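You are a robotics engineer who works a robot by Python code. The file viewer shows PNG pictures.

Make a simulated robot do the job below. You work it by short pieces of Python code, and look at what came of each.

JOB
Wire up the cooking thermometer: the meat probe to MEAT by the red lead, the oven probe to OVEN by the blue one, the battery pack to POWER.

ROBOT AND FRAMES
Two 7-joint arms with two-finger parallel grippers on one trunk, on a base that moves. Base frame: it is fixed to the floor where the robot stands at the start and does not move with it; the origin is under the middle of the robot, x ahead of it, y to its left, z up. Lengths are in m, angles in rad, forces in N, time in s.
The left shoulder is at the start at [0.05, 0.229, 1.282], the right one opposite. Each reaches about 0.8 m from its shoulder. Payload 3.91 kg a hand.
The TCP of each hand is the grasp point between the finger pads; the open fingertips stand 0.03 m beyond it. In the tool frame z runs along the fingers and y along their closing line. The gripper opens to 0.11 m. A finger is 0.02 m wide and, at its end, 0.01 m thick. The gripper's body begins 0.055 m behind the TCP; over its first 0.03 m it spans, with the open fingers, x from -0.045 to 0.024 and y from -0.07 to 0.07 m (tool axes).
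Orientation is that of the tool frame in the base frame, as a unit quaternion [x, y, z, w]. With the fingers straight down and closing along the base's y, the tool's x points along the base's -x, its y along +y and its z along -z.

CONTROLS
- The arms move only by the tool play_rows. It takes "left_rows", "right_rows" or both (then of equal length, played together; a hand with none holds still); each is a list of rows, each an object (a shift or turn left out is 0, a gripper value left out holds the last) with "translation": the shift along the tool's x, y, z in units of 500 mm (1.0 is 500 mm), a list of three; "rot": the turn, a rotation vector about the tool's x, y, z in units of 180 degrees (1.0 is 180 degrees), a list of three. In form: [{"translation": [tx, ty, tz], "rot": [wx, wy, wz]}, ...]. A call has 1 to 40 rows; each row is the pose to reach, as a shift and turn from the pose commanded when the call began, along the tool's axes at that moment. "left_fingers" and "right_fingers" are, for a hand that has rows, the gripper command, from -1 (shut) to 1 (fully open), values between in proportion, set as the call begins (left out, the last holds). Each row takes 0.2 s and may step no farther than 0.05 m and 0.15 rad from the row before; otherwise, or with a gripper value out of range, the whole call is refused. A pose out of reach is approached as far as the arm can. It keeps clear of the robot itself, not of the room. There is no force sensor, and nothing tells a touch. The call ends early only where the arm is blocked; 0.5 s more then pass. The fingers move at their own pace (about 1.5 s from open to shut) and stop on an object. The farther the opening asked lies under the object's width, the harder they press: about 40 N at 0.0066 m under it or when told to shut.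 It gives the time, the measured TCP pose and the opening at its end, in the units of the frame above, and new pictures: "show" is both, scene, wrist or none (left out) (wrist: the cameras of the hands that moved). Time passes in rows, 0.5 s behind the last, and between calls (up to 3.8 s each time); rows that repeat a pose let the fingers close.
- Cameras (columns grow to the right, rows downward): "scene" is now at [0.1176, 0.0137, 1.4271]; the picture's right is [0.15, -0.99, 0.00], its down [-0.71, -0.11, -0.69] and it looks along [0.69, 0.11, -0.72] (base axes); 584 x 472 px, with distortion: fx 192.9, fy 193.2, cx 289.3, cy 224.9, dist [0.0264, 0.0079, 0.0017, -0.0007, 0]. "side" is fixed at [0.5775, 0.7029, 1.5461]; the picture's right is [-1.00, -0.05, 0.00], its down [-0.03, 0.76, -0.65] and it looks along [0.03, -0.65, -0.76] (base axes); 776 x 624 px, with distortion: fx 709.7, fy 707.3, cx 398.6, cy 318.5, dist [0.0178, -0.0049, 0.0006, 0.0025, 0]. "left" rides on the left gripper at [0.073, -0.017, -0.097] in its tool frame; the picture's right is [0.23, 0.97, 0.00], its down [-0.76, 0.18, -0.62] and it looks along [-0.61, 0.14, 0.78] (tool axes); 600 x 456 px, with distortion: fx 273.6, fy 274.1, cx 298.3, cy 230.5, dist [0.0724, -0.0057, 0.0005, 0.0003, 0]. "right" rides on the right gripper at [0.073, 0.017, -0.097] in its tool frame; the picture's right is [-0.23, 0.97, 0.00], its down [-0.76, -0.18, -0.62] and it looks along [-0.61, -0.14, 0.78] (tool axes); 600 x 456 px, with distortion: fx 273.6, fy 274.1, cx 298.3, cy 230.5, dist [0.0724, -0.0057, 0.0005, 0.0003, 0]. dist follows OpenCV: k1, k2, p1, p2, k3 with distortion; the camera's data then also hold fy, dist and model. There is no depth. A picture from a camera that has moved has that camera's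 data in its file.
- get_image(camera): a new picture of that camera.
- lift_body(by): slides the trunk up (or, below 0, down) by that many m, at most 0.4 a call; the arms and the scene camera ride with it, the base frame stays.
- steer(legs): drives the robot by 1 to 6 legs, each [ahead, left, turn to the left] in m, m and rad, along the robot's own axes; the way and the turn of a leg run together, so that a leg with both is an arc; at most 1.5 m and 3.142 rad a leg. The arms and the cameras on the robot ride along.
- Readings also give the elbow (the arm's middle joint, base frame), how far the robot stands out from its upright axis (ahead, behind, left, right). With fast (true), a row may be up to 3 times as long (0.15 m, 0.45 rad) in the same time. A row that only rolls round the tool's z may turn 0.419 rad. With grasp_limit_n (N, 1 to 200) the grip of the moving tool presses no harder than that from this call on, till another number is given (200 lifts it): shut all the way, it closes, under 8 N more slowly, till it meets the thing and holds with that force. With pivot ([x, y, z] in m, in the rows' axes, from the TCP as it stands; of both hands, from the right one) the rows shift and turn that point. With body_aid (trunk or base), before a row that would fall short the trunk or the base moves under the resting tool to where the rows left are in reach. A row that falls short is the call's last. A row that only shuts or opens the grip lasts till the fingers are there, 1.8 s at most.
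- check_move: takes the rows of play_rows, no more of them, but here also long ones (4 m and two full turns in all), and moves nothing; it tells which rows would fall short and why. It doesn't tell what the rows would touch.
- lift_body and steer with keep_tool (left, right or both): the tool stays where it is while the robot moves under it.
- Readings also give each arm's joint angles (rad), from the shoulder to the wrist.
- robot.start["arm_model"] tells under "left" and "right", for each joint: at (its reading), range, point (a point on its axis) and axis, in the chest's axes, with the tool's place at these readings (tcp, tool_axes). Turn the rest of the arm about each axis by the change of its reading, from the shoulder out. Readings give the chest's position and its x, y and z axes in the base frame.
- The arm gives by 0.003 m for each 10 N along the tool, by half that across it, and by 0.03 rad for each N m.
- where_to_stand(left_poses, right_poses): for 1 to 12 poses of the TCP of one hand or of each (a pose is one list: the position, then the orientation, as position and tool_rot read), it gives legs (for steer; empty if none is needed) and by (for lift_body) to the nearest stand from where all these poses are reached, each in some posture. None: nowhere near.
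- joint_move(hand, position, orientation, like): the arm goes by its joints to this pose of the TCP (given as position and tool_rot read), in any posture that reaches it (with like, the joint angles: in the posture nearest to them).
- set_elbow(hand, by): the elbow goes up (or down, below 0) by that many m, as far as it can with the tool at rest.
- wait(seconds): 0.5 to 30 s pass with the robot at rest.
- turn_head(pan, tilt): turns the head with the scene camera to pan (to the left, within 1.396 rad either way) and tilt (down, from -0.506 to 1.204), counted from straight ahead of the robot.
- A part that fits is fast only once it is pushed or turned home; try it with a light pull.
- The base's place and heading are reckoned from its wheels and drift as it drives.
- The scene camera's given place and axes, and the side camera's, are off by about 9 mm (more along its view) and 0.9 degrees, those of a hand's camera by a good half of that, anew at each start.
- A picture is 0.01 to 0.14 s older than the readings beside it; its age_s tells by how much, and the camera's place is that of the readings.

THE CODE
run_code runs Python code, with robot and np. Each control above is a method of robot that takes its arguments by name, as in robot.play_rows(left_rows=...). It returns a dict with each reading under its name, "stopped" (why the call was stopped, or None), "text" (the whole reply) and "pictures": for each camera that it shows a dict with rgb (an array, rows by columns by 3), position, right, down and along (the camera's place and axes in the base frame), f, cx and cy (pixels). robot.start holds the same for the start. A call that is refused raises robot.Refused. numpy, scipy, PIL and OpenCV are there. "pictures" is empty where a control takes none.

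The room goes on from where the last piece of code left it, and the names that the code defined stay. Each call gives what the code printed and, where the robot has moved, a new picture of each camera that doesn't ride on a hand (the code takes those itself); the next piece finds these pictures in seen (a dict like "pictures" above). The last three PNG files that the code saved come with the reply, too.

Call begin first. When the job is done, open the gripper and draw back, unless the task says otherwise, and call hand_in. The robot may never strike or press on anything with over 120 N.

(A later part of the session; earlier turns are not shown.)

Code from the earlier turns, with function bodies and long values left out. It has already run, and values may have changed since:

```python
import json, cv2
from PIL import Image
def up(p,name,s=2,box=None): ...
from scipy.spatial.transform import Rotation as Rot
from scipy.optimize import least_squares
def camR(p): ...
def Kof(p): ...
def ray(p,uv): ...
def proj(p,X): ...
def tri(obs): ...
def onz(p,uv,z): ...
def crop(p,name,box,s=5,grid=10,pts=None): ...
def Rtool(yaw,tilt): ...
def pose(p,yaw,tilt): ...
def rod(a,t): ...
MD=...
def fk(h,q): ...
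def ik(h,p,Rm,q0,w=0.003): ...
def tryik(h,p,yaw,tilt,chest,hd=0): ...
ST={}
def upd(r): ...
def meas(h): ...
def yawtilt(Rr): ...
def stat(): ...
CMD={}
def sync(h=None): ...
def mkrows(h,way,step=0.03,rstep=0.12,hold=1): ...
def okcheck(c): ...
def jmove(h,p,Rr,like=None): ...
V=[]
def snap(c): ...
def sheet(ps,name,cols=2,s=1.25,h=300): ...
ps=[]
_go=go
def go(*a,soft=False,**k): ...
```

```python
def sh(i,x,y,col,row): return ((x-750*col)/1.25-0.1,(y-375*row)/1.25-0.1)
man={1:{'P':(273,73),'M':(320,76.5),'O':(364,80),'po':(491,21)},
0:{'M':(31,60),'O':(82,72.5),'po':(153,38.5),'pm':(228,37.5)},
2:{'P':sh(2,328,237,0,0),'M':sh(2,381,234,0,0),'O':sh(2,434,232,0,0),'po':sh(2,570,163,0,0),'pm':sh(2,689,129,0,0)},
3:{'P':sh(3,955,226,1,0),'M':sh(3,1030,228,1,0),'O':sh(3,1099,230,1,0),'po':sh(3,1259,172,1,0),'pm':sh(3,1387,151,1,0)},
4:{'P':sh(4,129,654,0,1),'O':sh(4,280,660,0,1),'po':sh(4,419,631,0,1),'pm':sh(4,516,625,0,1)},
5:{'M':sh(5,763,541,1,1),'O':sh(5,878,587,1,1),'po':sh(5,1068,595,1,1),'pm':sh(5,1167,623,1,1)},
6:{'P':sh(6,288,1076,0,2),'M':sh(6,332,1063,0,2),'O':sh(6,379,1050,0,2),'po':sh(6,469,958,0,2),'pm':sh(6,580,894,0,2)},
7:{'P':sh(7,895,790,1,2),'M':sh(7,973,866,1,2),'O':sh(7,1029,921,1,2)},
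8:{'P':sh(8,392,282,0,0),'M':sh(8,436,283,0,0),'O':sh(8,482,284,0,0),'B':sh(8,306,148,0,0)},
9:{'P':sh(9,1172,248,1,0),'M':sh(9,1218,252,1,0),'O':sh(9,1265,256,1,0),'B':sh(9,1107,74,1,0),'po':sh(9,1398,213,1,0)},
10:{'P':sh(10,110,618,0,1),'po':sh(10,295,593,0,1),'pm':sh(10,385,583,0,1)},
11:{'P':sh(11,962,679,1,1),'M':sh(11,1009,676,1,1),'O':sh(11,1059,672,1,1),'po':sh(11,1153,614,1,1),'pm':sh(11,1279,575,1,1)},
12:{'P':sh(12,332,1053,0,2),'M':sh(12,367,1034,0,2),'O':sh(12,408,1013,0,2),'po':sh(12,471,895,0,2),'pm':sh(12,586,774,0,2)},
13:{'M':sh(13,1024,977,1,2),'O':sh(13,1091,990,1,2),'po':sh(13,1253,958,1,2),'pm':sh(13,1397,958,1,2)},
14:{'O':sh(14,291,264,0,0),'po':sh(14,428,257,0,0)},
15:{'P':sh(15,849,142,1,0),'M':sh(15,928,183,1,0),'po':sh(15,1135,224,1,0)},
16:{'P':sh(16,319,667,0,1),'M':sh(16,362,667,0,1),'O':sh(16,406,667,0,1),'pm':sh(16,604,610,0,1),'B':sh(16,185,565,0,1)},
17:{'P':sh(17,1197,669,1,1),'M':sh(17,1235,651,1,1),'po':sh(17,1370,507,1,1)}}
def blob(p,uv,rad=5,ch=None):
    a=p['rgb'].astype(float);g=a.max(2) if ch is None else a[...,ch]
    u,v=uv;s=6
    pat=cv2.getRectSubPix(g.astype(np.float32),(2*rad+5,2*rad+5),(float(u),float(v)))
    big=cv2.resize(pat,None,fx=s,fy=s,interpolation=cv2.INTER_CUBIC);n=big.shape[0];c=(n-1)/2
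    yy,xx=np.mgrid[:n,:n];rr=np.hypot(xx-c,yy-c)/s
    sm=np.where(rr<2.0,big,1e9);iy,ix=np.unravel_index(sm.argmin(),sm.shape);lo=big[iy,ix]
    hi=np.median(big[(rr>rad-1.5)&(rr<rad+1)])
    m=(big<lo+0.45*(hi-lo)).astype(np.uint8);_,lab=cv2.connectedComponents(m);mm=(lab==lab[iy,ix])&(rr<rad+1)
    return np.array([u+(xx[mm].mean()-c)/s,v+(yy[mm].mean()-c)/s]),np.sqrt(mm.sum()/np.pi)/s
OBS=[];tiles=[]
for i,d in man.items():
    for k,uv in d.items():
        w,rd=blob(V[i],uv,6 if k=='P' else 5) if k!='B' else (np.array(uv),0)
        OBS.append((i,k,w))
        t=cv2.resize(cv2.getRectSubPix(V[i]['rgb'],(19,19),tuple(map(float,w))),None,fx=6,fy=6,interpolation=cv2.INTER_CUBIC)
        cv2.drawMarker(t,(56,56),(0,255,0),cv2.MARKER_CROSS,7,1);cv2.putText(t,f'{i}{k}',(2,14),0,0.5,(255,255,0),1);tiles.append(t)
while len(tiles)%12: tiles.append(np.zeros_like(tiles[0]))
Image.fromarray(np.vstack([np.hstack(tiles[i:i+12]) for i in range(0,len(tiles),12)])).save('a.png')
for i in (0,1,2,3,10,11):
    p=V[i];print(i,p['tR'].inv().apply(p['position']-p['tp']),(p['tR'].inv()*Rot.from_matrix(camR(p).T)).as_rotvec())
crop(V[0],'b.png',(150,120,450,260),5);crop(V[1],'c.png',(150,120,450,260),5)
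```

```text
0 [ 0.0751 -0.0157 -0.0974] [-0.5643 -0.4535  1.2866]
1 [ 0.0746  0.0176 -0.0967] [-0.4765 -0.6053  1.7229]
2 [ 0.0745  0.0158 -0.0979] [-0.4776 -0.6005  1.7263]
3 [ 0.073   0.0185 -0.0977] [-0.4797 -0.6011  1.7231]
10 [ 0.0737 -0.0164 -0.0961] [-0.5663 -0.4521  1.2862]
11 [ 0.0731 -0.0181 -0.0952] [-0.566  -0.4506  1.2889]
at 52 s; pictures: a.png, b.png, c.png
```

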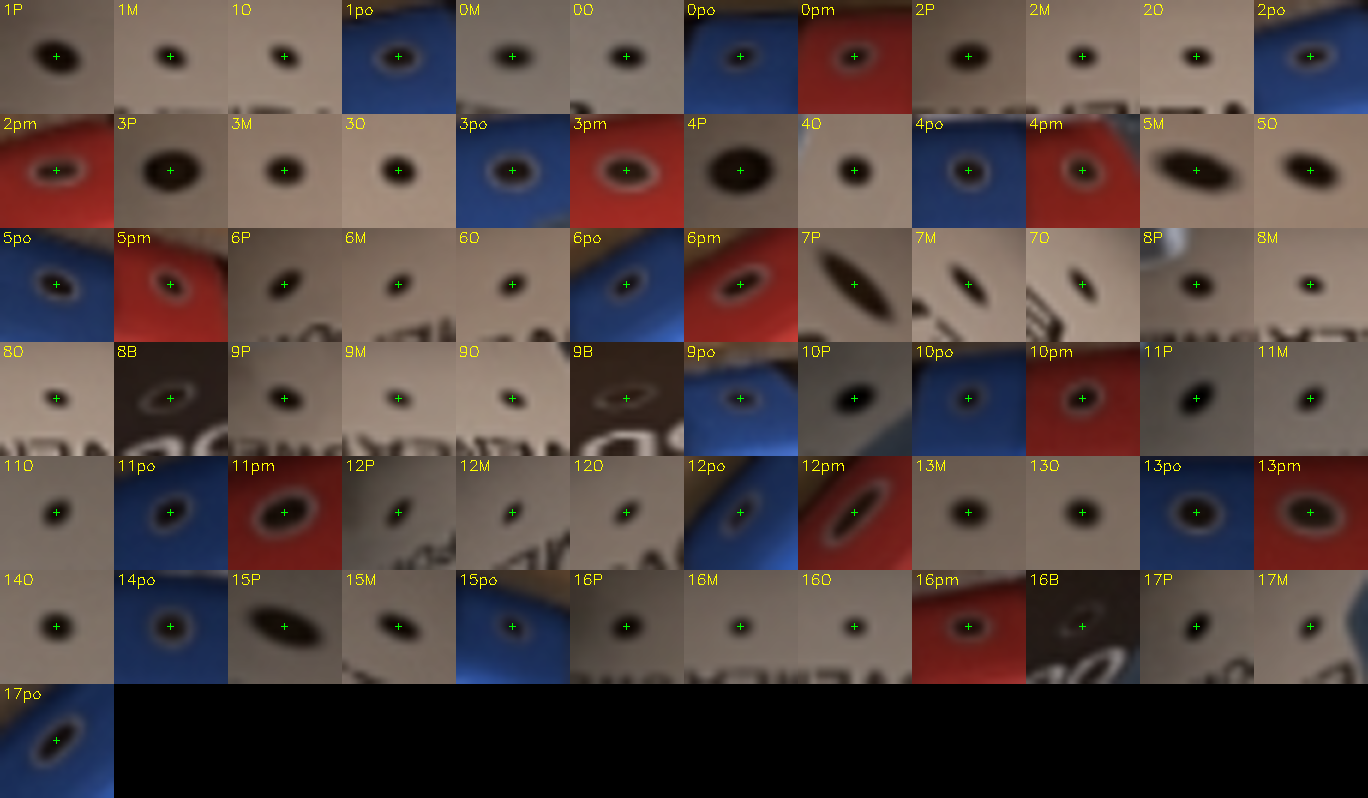

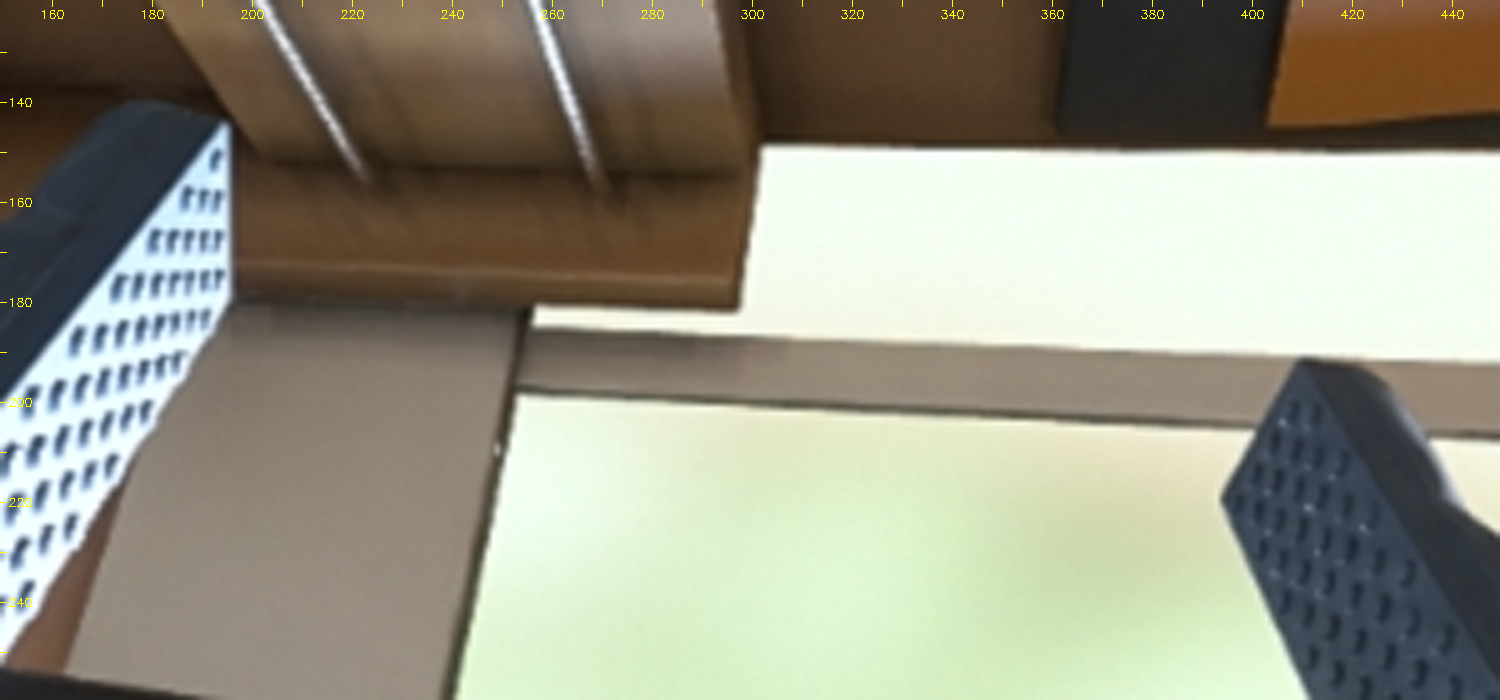

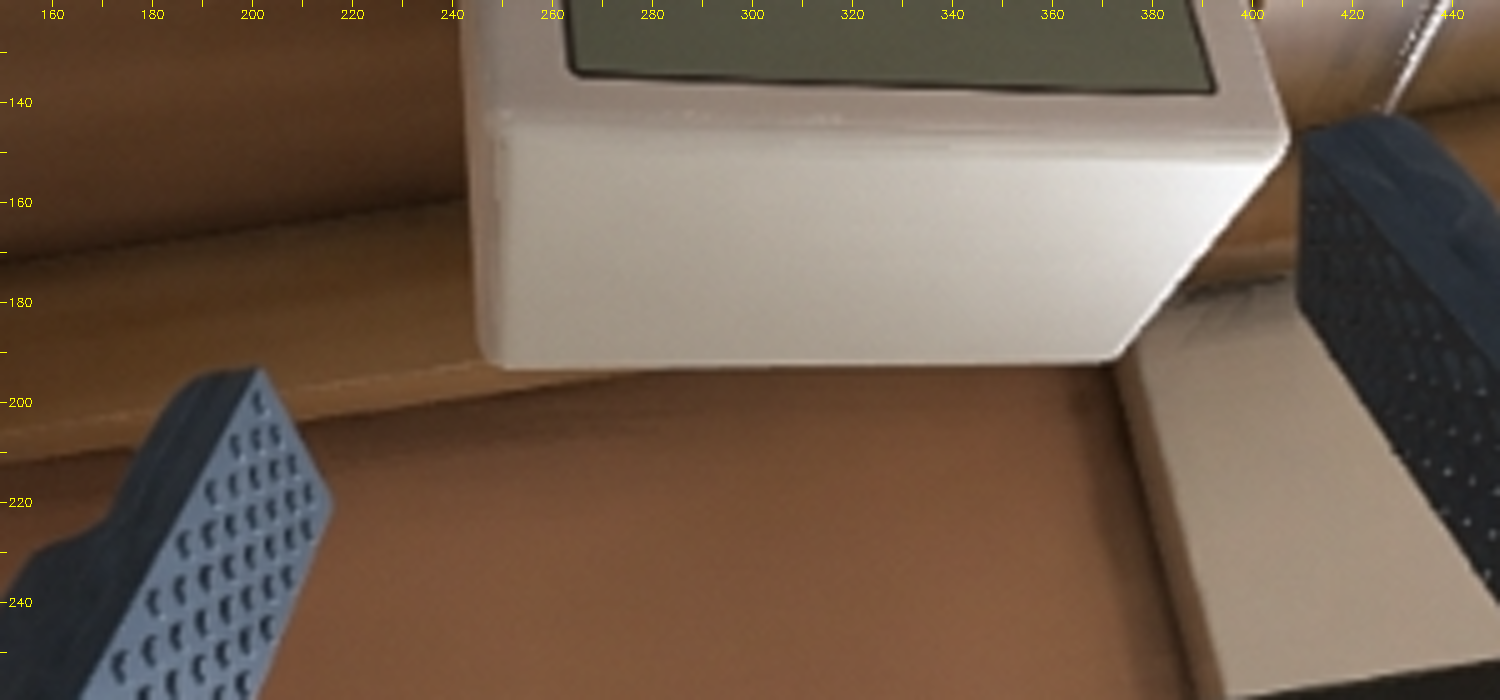

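```python
keys=['P','M','O','po','pm','B']
def applyd(p,d,b=None):
    Rc=camR(p).T;pos=np.array(p['position'],float)+Rc@d[:3];Rc=Rc@Rot.from_rotvec(d[3:6]).as_matrix()
    if b is not None:
        Rb=Rot.from_euler('z',b[2]).as_matrix();c=np.array([0.16,0.2,0]);pos=Rb@(pos-c)+c+np.array([b[0],b[1],0]);Rc=Rb@Rc
    q=dict(p);q['position']=pos;q['right'],q['down'],q['along']=Rc.T;return q
X0=[tri([(V[i],w) for i,kk,w in OBS if kk==k])[0] for k in keys]
def resid(x,pv=False):
    D={'left':x[:6],'right':x[6:12]};b=x[12:15];X=x[15:33].reshape(-1,3);o=[]
    cs={}
    for i in man:
        d=D[V[i]['cam']]+(x[33+6*i:39+6*i] if pv else 0)
        cs[i]=applyd(V[i],d,b if i<9 else None)
    for i,k,w in OBS: o+=list((proj(cs[i],X[keys.index(k)])-w)/(0.2 if k!='B' else 0.5))
    o+=list(x[:12]/np.tile([.005]*3+[.009]*3,2))+list(b/[.002,.002,.003])
    if pv:o+=list(x[33:]/np.tile([.0008]*3+[.002]*3,18))
    return np.array(o)
s=least_squares(resid,np.r_[np.zeros(15),np.ravel(X0)],x_scale=0.01)
print(s.x[:15]);print(dict(zip(keys,s.x[15:].reshape(-1,3))))
rr=s.fun[:2*len(OBS)].reshape(-1,2)*0.2;print('rms px',rr.std())
for i in man: print(i,[(k,np.round(r,1).tolist()) for (j,k,w),r in zip(OBS,rr) if j==i])
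s1=s
```

```text
[-0.0013  0.0032  0.      0.0011 -0.0091 -0.0074 -0.0073 -0.0008 -0.004  -0.0069  0.0059  0.0104  0.0005 -0.0008  0.0023]
{'P': array([0.7845, 0.0908, 0.8329]), 'M': array([0.7906, 0.1365, 0.8327]), 'O': array([0.7962, 0.1821, 0.8331]), 'po': array([0.7486, 0.2782, 0.8328]), 'pm': array([0.7378, 0.3476, 0.8335]), 'B': array([0.6419, 0.031 , 0.8326])}
rms px 0.7119841481992811
1 [('P', [0.2, -0.0]), ('M', [0.4, 0.1]), ('O', [0.2, 0.2]), ('po', [1.0, 0.2])]
0 [('M', [0.6, 0.2]), ('O', [-0.2, 0.5]), ('po', [-0.2, 0.9]), ('pm', [-1.0, 1.0])]
2 [('P', [1.3, 0.5]), ('M', [1.2, 0.5]), ('O', [0.7, 0.6]), ('po', [0.7, 1.0]), ('pm', [0.1, 1.4])]
3 [('P', [-1.4, 0.1]), ('M', [-1.0, -0.1]), ('O', [-1.1, -0.0]), ('po', [-0.8, -0.4]), ('pm', [-0.9, -0.3])]
4 [('P', [-1.5, 0.3]), ('O', [-0.5, -0.0]), ('po', [0.4, -0.6]), ('pm', [0.5, -0.6])]
5 [('M', [-1.2, -0.6]), ('O', [-0.4, -0.3]), ('po', [1.3, -0.5]), ('pm', [1.3, -0.7])]
6 [('P', [-0.4, -0.6]), ('M', [-0.3, -0.7]), ('O', [-0.7, -0.5]), ('po', [-0.6, -0.2]), ('pm', [-0.8, -0.2])]
7 [('P', [0.8, 1.6]), ('M', [0.8, 1.5]), ('O', [0.7, 1.3])]
8 [('P', [0.3, -0.6]), ('M', [0.1, -0.7]), ('O', [-0.4, -0.7]), ('B', [-0.1, 0.3])]
9 [('P', [0.9, -0.6]), ('M', [0.6, -0.8]), ('O', [0.3, -0.7]), ('B', [0.3, 0.4]), ('po', [-0.2, -1.0])]
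10 [('P', [1.1, -0.7]), ('po', [0.1, -0.3]), ('pm', [-0.6, 0.2])]
11 [('P', [1.2, -0.3]), ('M', [1.2, -0.2]), ('O', [0.7, 0.2]), ('po', [0.8, -0.2]), ('pm', [0.6, 0.0])]
12 [('P', [0.4, -0.4]), ('M', [0.4, -0.4]), ('O', [0.1, -0.1]), ('po', [0.5, -0.5]), ('pm', [0.3, -1.0])]
13 [('M', [0.8, -0.4]), ('O', [0.2, 0.0]), ('po', [-0.2, -0.1]), ('pm', [-0.2, 0.4])]
14 [('O', [0.4, -0.2]), ('po', [0.7, -0.2])]
15 [('P', [-2.0, -0.6]), ('M', [-1.8, -0.2]), ('po', [-1.4, 0.4])]
16 [('P', [-0.4, -0.5]), ('M', [-0.5, -0.5]), ('O', [-0.7, -0.2]), ('pm', [-0.2, -0.3]), ('B', [-0.3, -0.8])]
17 [('P', [0.3, 0.8]), ('M', [0.2, 1.0]), ('po', [-0.7, 2.1])]
at 52 s; pictures: none, as the robot has not moved
```

```python
NOM={}
for h in('left','right'):
    vs=[p for p in V if p['cam']==h]
    t=np.mean([p['tR'].inv().apply(p['position']-p['tp']) for p in vs],0);Rm=Rot.concatenate([p['tR'].inv()*Rot.from_matrix(camR(p).T) for p in vs]).mean()
    print(h,t,np.std([p['tR'].inv().apply(p['position']-p['tp']) for p in vs],0));NOM[h]=(np.array([0.0733,-0.017 if h=='left' else 0.017,-0.097]),Rm)
def mkcam(pos,Rr,base=None):
    q={k:V[0][k] for k in('f','fy','cx','cy','dist')}
    if base is not None:q=dict(base)
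    q['position']=np.array(pos);q['right'],q['down'],q['along']=Rr.as_matrix().T;return q
def tcp_from_cam(p):
    t,Rm=NOM[p['cam']];Rt=Rot.from_matrix(camR(p).T)*Rm.inv();return np.array(p['position'])-Rt.apply(t),Rt
def tcp_avg(p):
    a,Ra=tcp_from_cam(p);return (a+p['tp'])/2,Rot.concatenate([Ra,p['tR']]).mean()
FC={'left':[((194.5,143.5),(1,-1)),((196,180),(-1,-1)),((410,191.3),(1,1)),((393.8,219),(-1,1))],
'right':[((201.5,193),(1,-1)),((216,220.5),(-1,-1)),((409.5,145.5),(1,1)),((409,180.5),(-1,1))]}
TP={i:tcp_avg(V[i]) for i in man}
def mount(h,d):
    t,Rm=NOM[h];return t+d[:3],Rm*Rot.from_rotvec(d[3:6])
def resid2(x):
    D={'left':x[:6],'right':x[6:12]};b=x[12:15];X=x[15:33].reshape(-1,3);zt,wt=x[33:35];o=[];cs={}
    MM={h:mount(h,D[h]) for h in D}
    for i in man:
        e=x[35+6*i:41+6*i];tp,tR=TP[i];tp=tp+e[:3];tR=Rot.from_rotvec(e[3:])*tR
        if i<9:
            Rb=Rot.from_euler('z',b[2]);c=np.array([0.16,0.2,0]);tp=Rb.apply(tp-c)+c+[b[0],b[1],0];tR=Rb*tR
        t,Rm=MM[V[i]['cam']];cs[i]=mkcam(tp+tR.apply(t),tR*Rm)
    for i,k,w in OBS: o+=list((proj(cs[i],X[keys.index(k)])-w)/(0.15 if k!='B' else 0.5))
    for h in D:
        c=mkcam(*MM[h])
        for uv,(sx,sy) in FC[h]: o+=list((proj(c,[sx*wt,sy*0.055,zt])-uv)/0.5)
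    o+=list(x[:12]/np.tile([.005]*3+[.009]*3,2))+list(b/[.001,.001,.002])+[(zt-0.03)/0.001,(wt-0.01)/0.001]
    o+=list(x[35:]/np.tile([.0006]*3+[.002]*3,18))
    return np.array(o)
s=least_squares(resid2,np.r_[np.zeros(15),np.ravel(X0),0.03,0.01,np.zeros(108)],x_scale=0.01,max_nfev=15)
print(s.x[:15],s.x[33:35]);SK=dict(zip(keys,s.x[15:33].reshape(-1,3)));print(SK)
n=2*len(OBS);print('rms px',(s.fun[:n]*0.15).std(),'fingers',s.fun[n:n+16]*0.5)
E=s.x[35:].reshape(-1,6);print(E.std(0))
for i in man: print(i,E[i,:3]*1000,(V[i]['tp']-TP[i][0])*1000)
MNT={'left':mount('left',s.x[:6]),'right':mount('right',s.x[6:12])};s2=s
```

```text
left [ 0.0731 -0.0169 -0.096 ] [0.0014 0.0007 0.0006]
right [ 0.0733  0.0171 -0.0975] [0.0012 0.0008 0.0005]
[-0.0036 -0.0004 -0.0017 -0.0018 -0.0102 -0.0027 -0.0011 -0.0025 -0.0055  0.0057 -0.0042  0.0072 -0.0002 -0.0005 -0.0004] [0.0288 0.0096]
{'P': array([0.7838, 0.0916, 0.8354]), 'M': array([0.7898, 0.1371, 0.8352]), 'O': array([0.7956, 0.1827, 0.8352]), 'po': array([0.7486, 0.2783, 0.8352]), 'pm': array([0.7386, 0.3475, 0.8352]), 'B': array([0.6412, 0.0336, 0.8361])}
rms px 0.033616029833201874 fingers [ 0.7651  0.4631 -0.1802 -0.3206 -0.3257 -0.6427 -0.3729  0.3959 -0.141  -0.1355  0.2175  0.0508  0.1388  0.4628 -0.001   0.2406]
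[0.0003 0.0004 0.0003 0.0007 0.0005 0.0009]
1 [-0.0838  0.324  -0.2011] [ 0.5264 -0.0255  0.4118]
0 [ 0.1211 -0.2421  0.3861] [ 0.7771 -0.6336  0.2881]
2 [ 0.0686  0.7083 -0.1038] [ 0.6948  0.6239 -0.195 ]
3 [-0.558  -0.3209 -0.5071] [ 0.2248 -0.8476 -0.3904]
4 [ 0.0259 -0.0445 -0.4236] [-0.4006 -0.6199 -0.0152]
5 [-0.1429 -0.6911 -0.3911] [ 0.3758 -0.0458 -0.484 ]
6 [-0.4844 -0.0311  0.0661] [-1.1097 -0.1837 -0.4547]
7 [ 0.6631 -0.2549  0.1514] [ 0.4306  0.8917 -0.1049]
8 [0.3176 0.3758 0.2866] [-0.1087  0.3009 -0.5118]
9 [-0.1257 -0.0973 -0.1331] [-0.5715  0.4732 -0.3306]
10 [ 0.3952 -0.5566 -0.0537] [-0.1322 -0.263   0.4659]
11 [-0.0801  0.0305 -0.1884] [0.0143 0.7019 0.8238]
12 [-0.1327  0.7554  0.1587] [-0.6818  0.5963  0.3438]
13 [0.2058 0.1814 0.1228] [-0.3447  0.2644  0.0371]
14 [-0.345   0.3512 -0.0532] [-0.1779  0.0827  0.7058]
15 [-0.2876 -0.8923  0.8108] [ 0.0919 -0.2261  0.6418]
16 [ 0.1228 -0.099   0.0309] [-1.6566  0.6595  0.2882]
17 [0.32   0.503  0.0419] [ 0.1689 -0.347   0.5042]
at 52 s; pictures: none, as the robot has not moved
```

```python
def chest():
    return np.array(ST['chest position']),np.array(ST['chest axes']).T
def simpath(h,way,q=None):
    c,Rc=chest();q=np.array(ST[h+'_joint angles'],float) if q is None else q.copy();m=MD[h];out=[]
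    pa,Ra=CMD[h]
    for pb,Rb in way:
        pb=np.array(pb,float);rv=(Ra.inv()*Rb).as_rotvec();n=max(2,int(max(np.linalg.norm(pb-pa)/0.01,np.linalg.norm(rv)/0.04)))
        for i in range(1,n+1):
            p=Rc.T@(pa+(pb-pa)*i/n-c);Rm=Rc.T@(Ra*Rot.from_rotvec(rv*i/n)).as_matrix()
            for it in range(3):
                a,b,pts,axs=fk(h,q);J=np.vstack([np.cross(axs,a-pts).T,axs.T]);e=np.r_[p-a,Rot.from_matrix(Rm@b.T).as_rotvec()]
                W=np.ones(7)
                for _ in range(3):
                    dq=W*(J.T@np.linalg.solve((J*W)@J.T+1e-5*np.eye(6),e));bad=(q+dq<m['rng'][:,0])|(q+dq>m['rng'][:,1])
                    if not bad.any():break
                    W[bad]=1e-4
                q=q+dq
            pts=fk(h,q)[2];S_,E_,W_=[Rc@pts[k]+c for k in(1,3,5)]
            ax=(W_-S_)/np.linalg.norm(W_-S_);cen=S_+ax*((E_-S_)@ax);rad=np.linalg.norm(E_-cen)
            out.append((E_,cen[1]-rad*np.sqrt(1-ax[1]**2),q.copy()))
        pa,Ra=pb,Rb
    return out
_go2=go
def go(h,way,*a,force=False,**k):
    if isinstance(way,tuple): way=[way]
    if h=='right' and not force:
        o=simpath(h,way);ymin=min(e[0][1] for e in o[len(o)//5:]);yb=min(e[1] for e in o)
        if ymin<-0.165: print('elbow risk',ymin,yb);raise RuntimeError('elbow')
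        r=_go2(h,way,*a,**k)
        if yb<-0.17: print('elbow pred',o[-1][0],'got',ST['right_elbow'],'bound',round(yb,3))
        return r
    return _go2(h,way,*a,**k)
def cal(p,pose=None):
    tp,tR=pose if pose is not None else tcp_avg(p);t,Rm=MNT[p['cam']];q=mkcam(tp+tR.apply(t),tR*Rm,p);q['T']=(tp,tR);return q
def look(h): return cal(snap(h))
sync()
go('left',((0.60,0.50,1.02),Rtool(-50,25)))
go('right',((0.66,0.16,0.99),Rtool(35,20)))
print(ST['right_elbow'],ST['stands out'])
go('right',((0.55,0.25,0.93),Rtool(95,25)),hold=3);stat()
a1=look('right');up(a1,'r.png')
```

```text
WARNING right elbow out [0.532, 0.295, 0.592, 0.435] [0.4529, -0.1605, 1.0219]
elbow pred [ 0.4754 -0.103   1.0195] got [0.4842, -0.1203, 1.0459] bound -0.213
[0.4842, -0.1203, 1.0459] [0.548, 0.295, 0.592, 0.391]
left [0.5986 0.5036 1.0191] [-49.94  25.01  -0.08] gap 0.1102 q [1.009, 1.307, -0.869, 2.018, 1.607, -1.342, -0.222] elb [0.3009, 0.7262, 1.1351]
right [0.5509 0.2522 0.9291] [94.64 25.16 -0.04] gap 0.1099 q [0.969, 0.298, -1.124, 1.838, 1.19, -1.503, -0.316] elb [0.4668, -0.0998, 1.0075]
t 58.4 base [0.1635, 0.2029, 0.001] chest [0.1648, 0.2026, 1.1728] out [0.499, 0.295, 0.592, 0.365]
at 58 s; pictures: scene, side, r.png
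```

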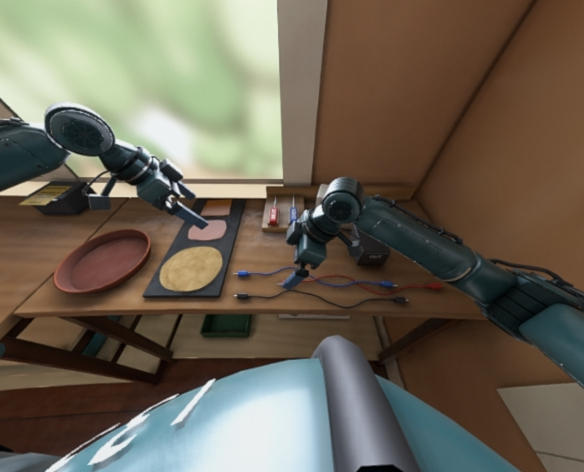

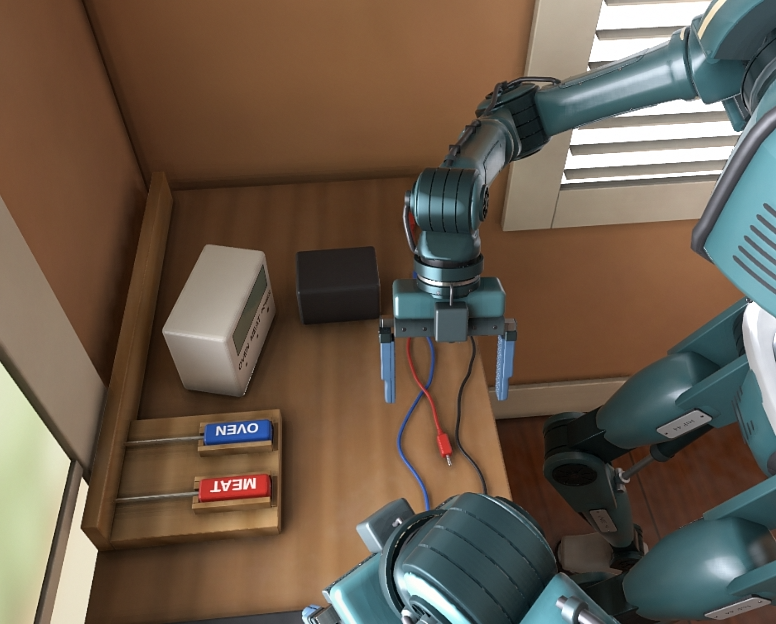

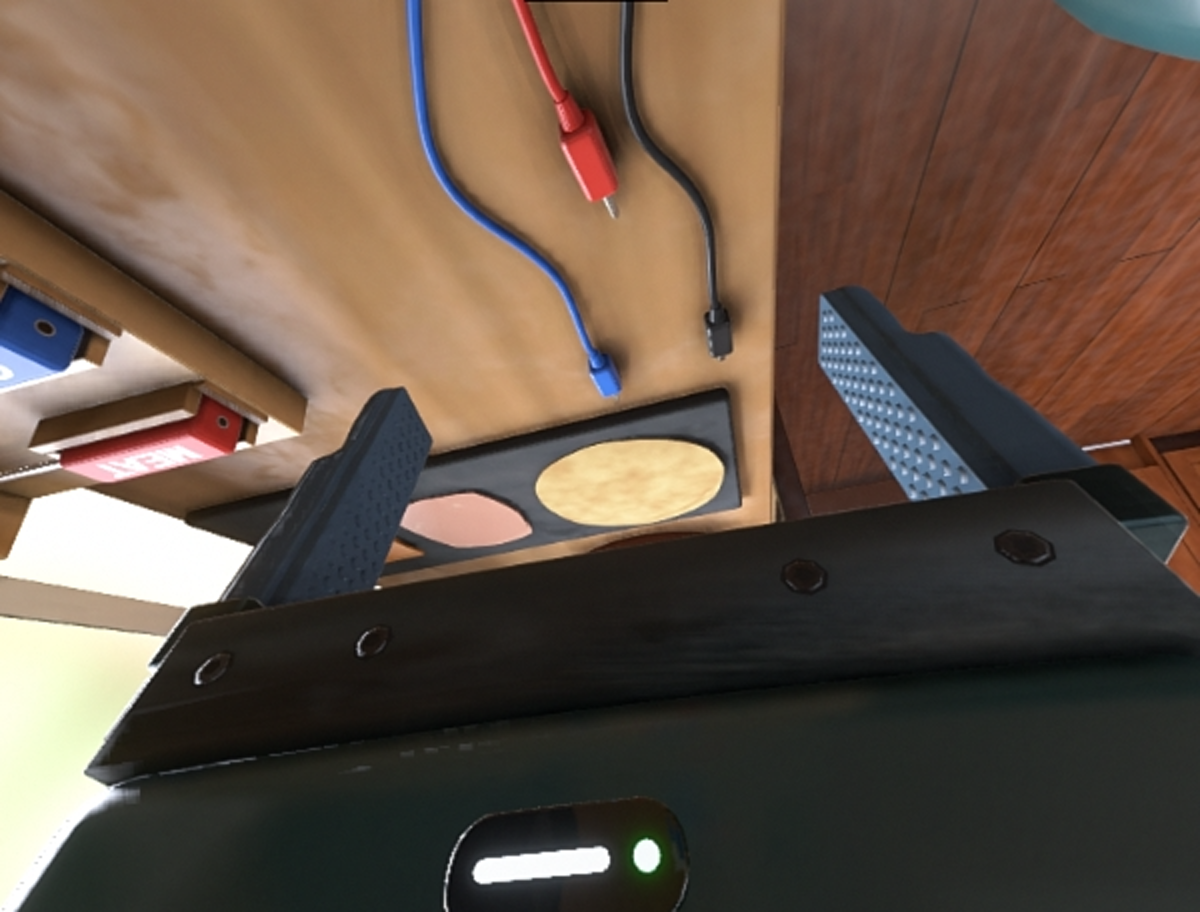

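```python
go('right',((0.56,0.27,0.88),Rtool(100,0)),hold=3);a2=look('right')
go('right',((0.56,0.29,0.88),Rtool(35,10)),hold=3);a3=look('right')
X=np.array([0.545,0.27,0.81])
ims=[]
for a in(a1,a2,a3):
    u,v=proj(a,X);ims.append(crop(a,None,(int(u)-45,int(v)-45,int(u)+45,int(v)+45),8,5));print(u,v)
for i,n in zip(ims,'abc'):Image.fromarray(i).save(n+'.png')
```

```text
295.6977019612689 81.62261464969191
325.4238565089962 154.14066624061218
275.48323244031457 102.8750502434732
at 63 s; pictures: scene, side, a.png, b.png, c.png
```

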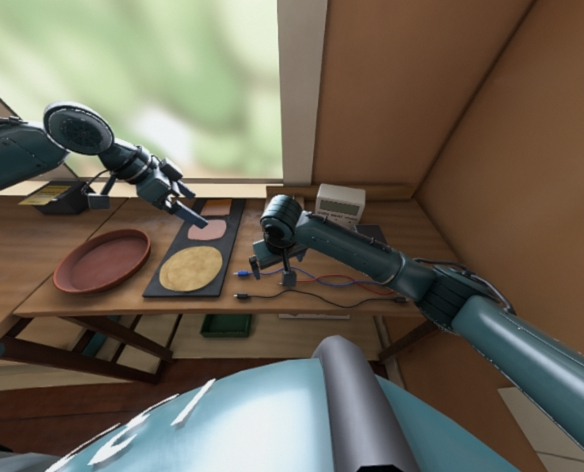

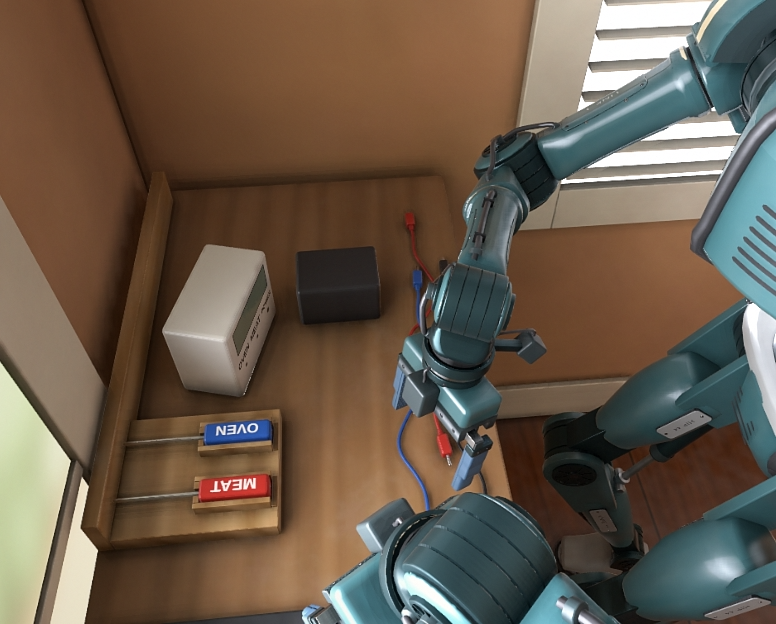

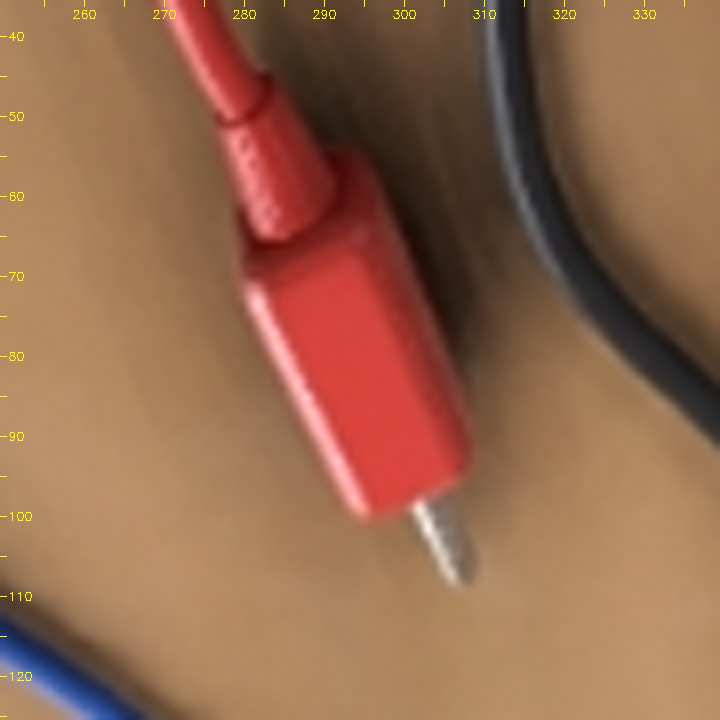

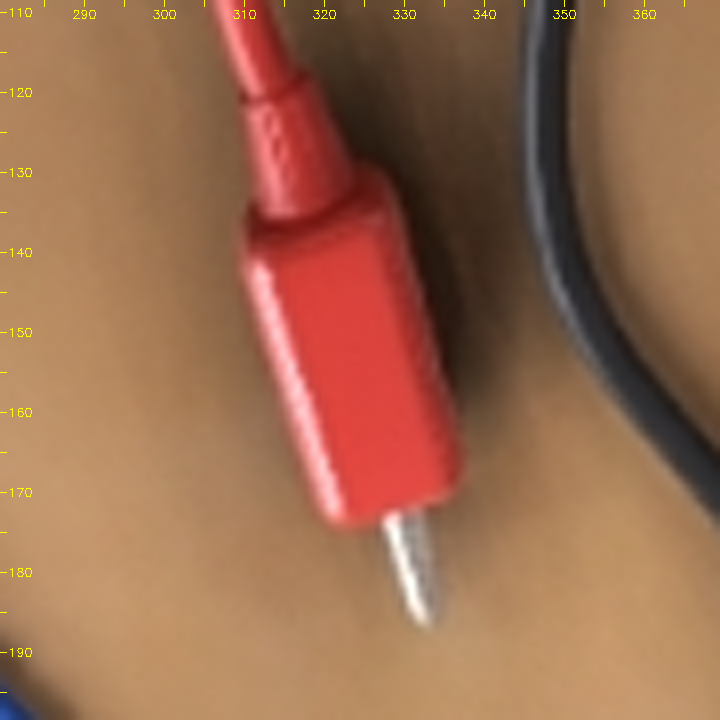

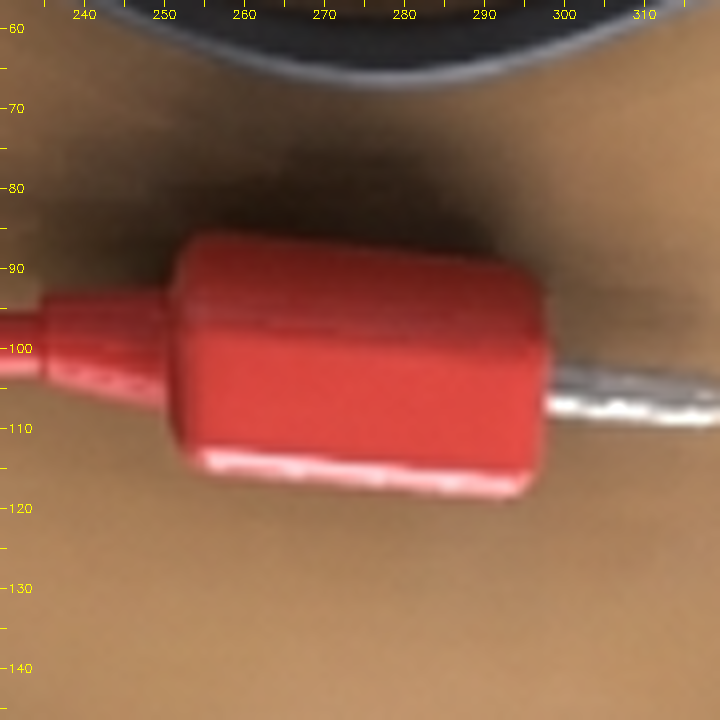

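```python
def fib(n):
    i=np.arange(n)+.5;ph=np.arccos(1-2*i/n);th=np.pi*(1+5**.5)*i;return np.c_[np.cos(th)*np.sin(ph),np.sin(th)*np.sin(ph),np.cos(ph)]
SPH=fib(120)
def rbox(l,w,h,r): return np.sign(SPH)*(np.array([l,w,h])/2-r)+SPH*r
def cyl(x0,x1,r0,r1):
    t=np.linspace(0,2*np.pi,20,endpoint=False);return np.vstack([np.c_[np.full(20,x),r*np.cos(t),r*np.sin(t)] for x,r in((x0,r0),(x1,r1))])
def hull(a,pts): return cv2.convexHull(proj(a,pts).astype(np.float32))[:,0]
def plugR(yaw,pitch=0,roll=0): return Rot.from_euler('ZYX',[yaw,-pitch,roll],degrees=True)
def sdist(H,pts):
    H=H.astype(float);e=np.roll(H,-1,0)-H;ln=np.linalg.norm(e,axis=1);k=ln>1e-4;H=H[k];e=e[k];n=np.c_[e[:,1],-e[:,0]]/ln[k,None]
    if ((H.mean(0)-H)*n).sum()>0:n=-n
    return ((pts[:,None]-H[None])*n[None]).sum(2).max(1)
def colmap(a,col):
    g=a['rgb'].astype(np.float32)+8
    if col=='red': return np.clip((g[...,0]-g[...,1])/(g[...,0]+g[...,1]),-1,1),0.33
    if col=='blue': return (g[...,2]-g[...,0])/(g[...,2]+g[...,0]),0.05
def contour(a,col,uv,rad=45):
    m,th=colmap(a,col);u,v=int(uv[0]),int(uv[1]);x0,y0=max(u-rad,0),max(v-rad,0);s=4
    b=cv2.resize(m[y0:v+rad,x0:u+rad],None,fx=s,fy=s,interpolation=cv2.INTER_CUBIC)>th
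    cs,_=cv2.findContours(b.astype(np.uint8),cv2.RETR_EXTERNAL,cv2.CHAIN_APPROX_NONE);c=max(cs,key=len)[:,0]
    return (c[::3]+.5)/s-.5+[x0,y0]
def overlay(a,parts,name=None,rad=45,s=7,cen=None,extra=None):
    u,v=proj(a,parts[0].mean(0)) if cen is None else cen;x0,y0=max(int(u)-rad,0),max(int(v)-rad,0)
    im=crop(a,None,(x0,y0,x0+2*rad,y0+2*rad),s,5 if s>=7 else 10,pts=extra)
    for P_ in parts:
        H=(hull(a,P_)-[x0,y0]+.5)*s-.5;cv2.polylines(im,[np.round(H*16).astype(np.int32)],True,(0,255,0),1,cv2.LINE_AA,4)
    if name:Image.fromarray(im).save(name)
    return im
def hcat(ims,name):
    h=max(i.shape[0] for i in ims);Image.fromarray(np.hstack([np.pad(i,((0,h-i.shape[0]),(0,4),(0,0))) for i in ims])).save(name)
print(tri([(a1,(279.8,47.8)),(a2,(313.8,120)),(a3,(235,98.5))]),tri([(a1,(307.5,108.5)),(a2,(333.3,186.8))]))
def plugparts(c,Rp,d):
    l,w,h,r,bl,pl,pr=d
    return [c+Rp.apply(q) for q in(rbox(l,w,h,r),cyl(-l/2-bl,-l/2,0.003,0.0042),cyl(l/2,l/2+pl,pr,pr))]
A=[a1,a2,a3];CT=[contour(a,'red',proj(a,X)) for a in A]
x=np.array([0.545,0.27,0.81,100,0.028,0.013,0.013,0.002])
for it in range(3):
    pp=plugparts(x[:3],plugR(x[3]),list(x[4:8])+[.01,.014,.00175])
    sel=[c[(np.abs(sdist(hull(a,pp[0]),c))<(5 if it==0 else 2))&(sdist(hull(a,pp[1]),c)>2)] for a,c in zip(A,CT)]
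    def f(x):
        b=x[:3]+plugR(x[3]).apply(rbox(*x[4:8]));return np.concatenate([sdist(hull(a,b),c) for a,c in zip(A,sel)])
    s=least_squares(f,x,x_scale=[.001]*3+[1]+[.001]*4,diff_step=None,jac='3-point',loss='soft_l1',f_scale=0.5) if False else None
    sc=np.array([.001]*3+[1]+[.001]*4)
    def jac(x): return np.array([(f(x+0.05*sc*e)-f(x-0.05*sc*e))/(0.1*sc@e) for e in np.eye(8)]).T
    s=least_squares(f,x,jac=jac,x_scale=sc,loss='soft_l1',f_scale=0.5,max_nfev=20);x=s.x;print(x,s.fun.std())
pp=plugparts(x[:3],plugR(x[3]),list(x[4:8])+[.01,.014,.00175])
hcat([overlay(a,pp,rad=52,s=5) for a in A],'a.png')
```

```text
(array([0.5519, 0.2485, 0.8073]), [array([-0. ,  0.8]), array([-0., -1.]), array([ 0.4, -0.1])]) (array([0.5389, 0.2969, 0.8057]), [array([-0.1, -0. ]), array([0.1, 0. ])])
[  0.5454   0.2676   0.8077 104.7116   0.0296   0.0111   0.0141   0.0032] 0.6419814447017292
[  0.5454   0.268    0.8075 104.9451   0.0285   0.0109   0.0136   0.0028] 0.6416533348725229
[  0.5454   0.268    0.8075 104.9159   0.0287   0.0109   0.0136   0.0028] 0.6403068468210147
at 63 s; pictures: a.png
```

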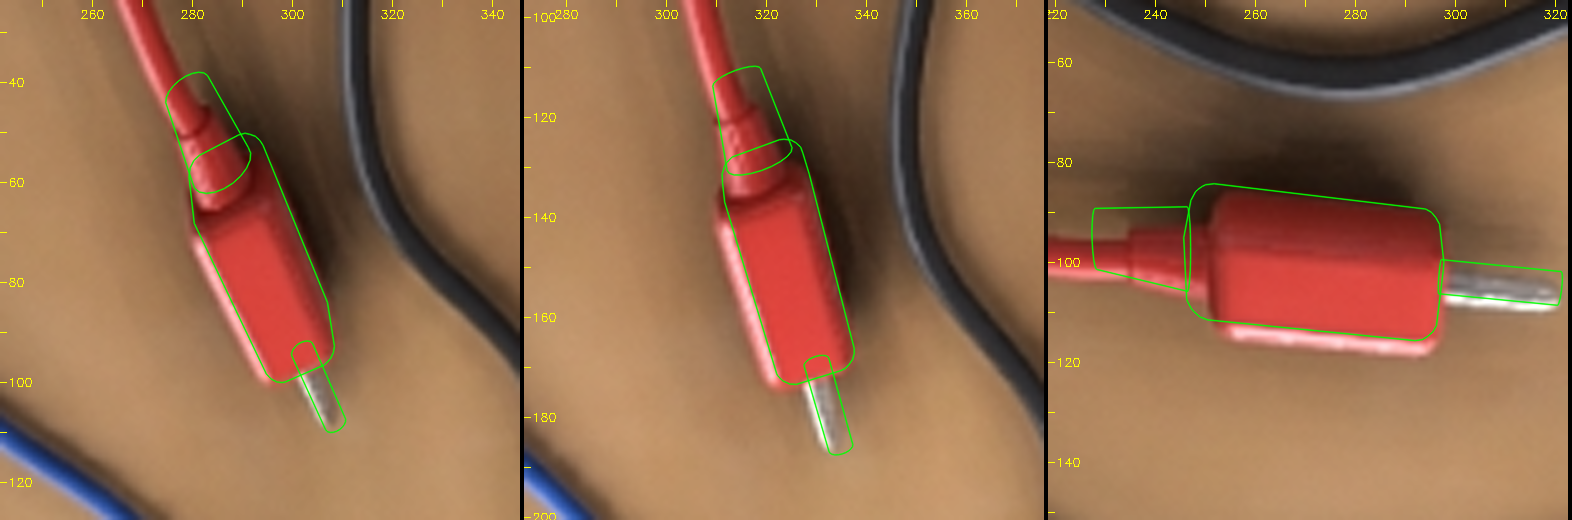

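```python
def colmap(a,col):
    g=a['rgb'].astype(np.float32)
    if col=='red': return g[...,0]-2*g[...,1]+g[...,2],38
    if col=='blue': return g[...,2]-g[...,0],12
def fit(f,x,sc,**k):
    sc=np.array(sc,float);n=len(x)
    def jac(x): return np.array([(f(x+0.05*sc*e)-f(x-0.05*sc*e))/(0.1*sc@e) for e in np.eye(n)]).T
    return least_squares(f,x,jac=jac,x_scale=sc,loss='soft_l1',f_scale=0.5,max_nfev=20,**k)
CT=[contour(a,'red',proj(a,X)) for a in A]
x=np.array([0.5453,0.269,0.8075,104,0.026,0.012,0.013,0.002])
for it in range(3):
    pp=plugparts(x[:3],plugR(x[3]),list(x[4:8])+[.008,.014,.00175])
    sel=[c[(np.abs(sdist(hull(a,pp[0]),c))<(3 if it==0 else 2))&(sdist(hull(a,pp[1]),c)>2)] for a,c in zip(A,CT)]
    def f(x):
        b=x[:3]+plugR(x[3]).apply(rbox(*x[4:8]));return np.concatenate([sdist(hull(a,b),c) for a,c in zip(A,sel)])
    s=fit(f,x,[.001]*3+[1]+[.001]*4);x=s.x;print(x,s.fun.std())
pp=plugparts(x[:3],plugR(x[3]),list(x[4:8])+[.008,.014,.00175])
hcat([overlay(a,pp,rad=52,s=5) for a in A],'a.png')
```

```text
[  0.546    0.2697   0.8081 105.3637   0.0275   0.0134   0.0138   0.0041] 0.34612130661186463
[  0.546    0.2698   0.808  105.4177   0.0273   0.0134   0.0135   0.0039] 0.2902996511482689
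[  0.546    0.2698   0.808  105.4177   0.0273   0.0134   0.0135   0.0039] 0.2902996511482689
at 63 s; pictures: a.png
```

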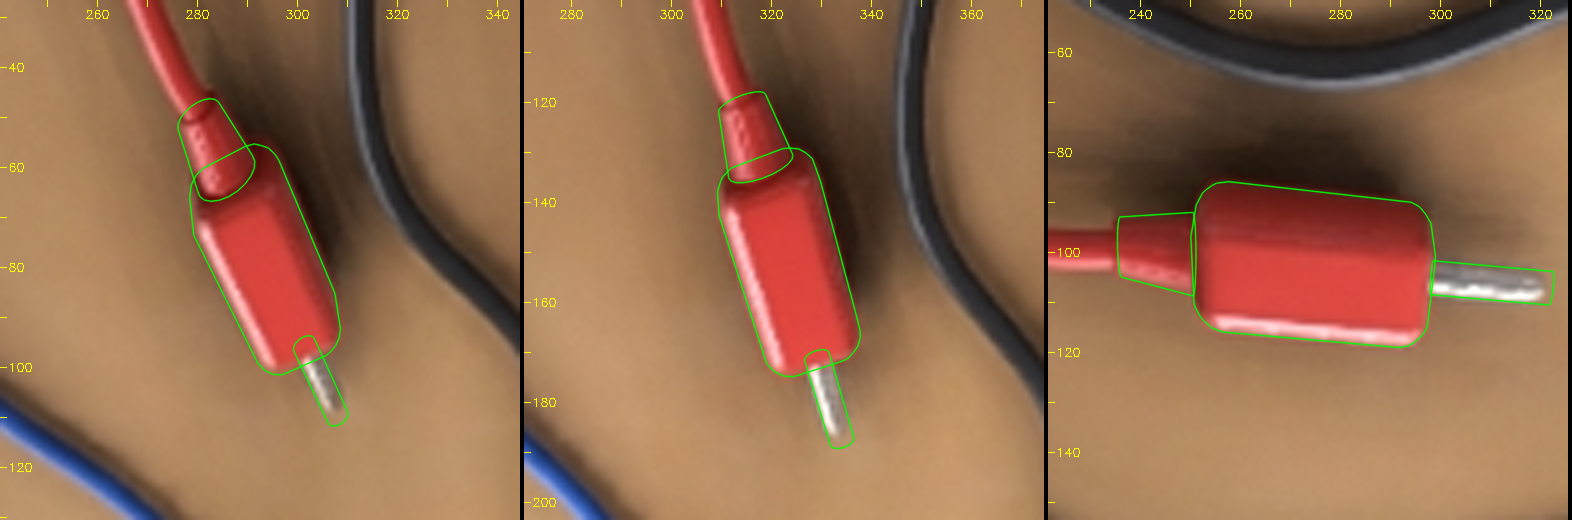

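```python
ZT=0.802
PD={'red':[.0268,.0128,.0128,.003,.008,.0135,.00175]};PD['blue']=PD['red']
c0=np.array([0.546,0.2698,0.808]);yaw0=105.4
for uv in [(255,60),(278,64.5),(300,60)]: print(plugR(yaw0).inv().apply(onz(a3,uv,0.804)-c0))
def fg(gap): return float(np.clip(gap/0.11*2-1,-1,1))
def grasp_pose(c,yaw,tilt,back=0.002,clear=0.0015,dz=0):
    Rr=Rtool(yaw,tilt);tip=np.array([c[0],c[1],ZT+clear+0.01*np.sin(np.radians(abs(tilt)))+dz])-back*plugR(yaw).apply([1,0,0])
    return tip-Rr.apply([0,0,0.0295]),Rr
def fitplug(As,col,c,yaw,z=None,its=3,show='a.png',rad=45):
    d=PD[col];CT=[contour(a,col,proj(a,c)) for a in As];x=np.r_[c,yaw]
    for it in range(its):
        pp=plugparts(x[:3],plugR(x[3]),d)
        sel=[k[(np.abs(sdist(hull(a,pp[0]),k))<[7,3,1.5,1.5][it])&(sdist(hull(a,pp[1]),k)>2.5)] for a,k in zip(As,CT)]
        def f(x):
            b=x[:3]+plugR(x[3]).apply(rbox(*d[:4]));return np.concatenate([sdist(hull(a,b),k) for a,k in zip(As,sel)]+[[(x[2]-(z or x[2]))*2e4]])
        s=fit(f,x,[.001]*3+[1]);x=s.x
    print('plug',x,'rms',round(s.fun.std(),2),[len(k) for k in sel])
    if show: hcat([overlay(a,plugparts(x[:3],plugR(x[3]),d),rad=rad,s=6) for a in As],show)
    return x[:3],x[3]
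go('right',grasp_pose(c0,yaw0,15,dz=0.022),fingers=fg(0.02),hold=4);stat()
a4=look('right');up(a4,'r.png')
fitplug([a4],'red',c0,yaw0,z=0.808)
```

```text
[-0.011   0.0188 -0.004 ]
[ 0.001  0.018 -0.004]
[ 0.0125  0.0211 -0.004 ]
left [0.5986 0.5036 1.0191] [-49.94  25.01  -0.08] gap 0.1102 q [1.009, 1.307, -0.869, 2.018, 1.607, -1.342, -0.222] elb [0.3023, 0.7222, 1.1319]
right [0.5502 0.2608 0.858 ] [105.26  15.1    0.11] gap 0.0201 q [1.002, 0.211, -1.326, 1.651, 1.147, -1.477, -0.497] elb [0.4779, -0.0734, 1.0113]
t 65.7 base [0.1635, 0.2029, 0.001] chest [0.1641, 0.2023, 1.1713] out [0.499, 0.295, 0.592, 0.333]
plug [  0.5463   0.2689   0.808  105.6104] rms 0.24 [134]
at 66 s; pictures: scene, side, r.png, a.png
```

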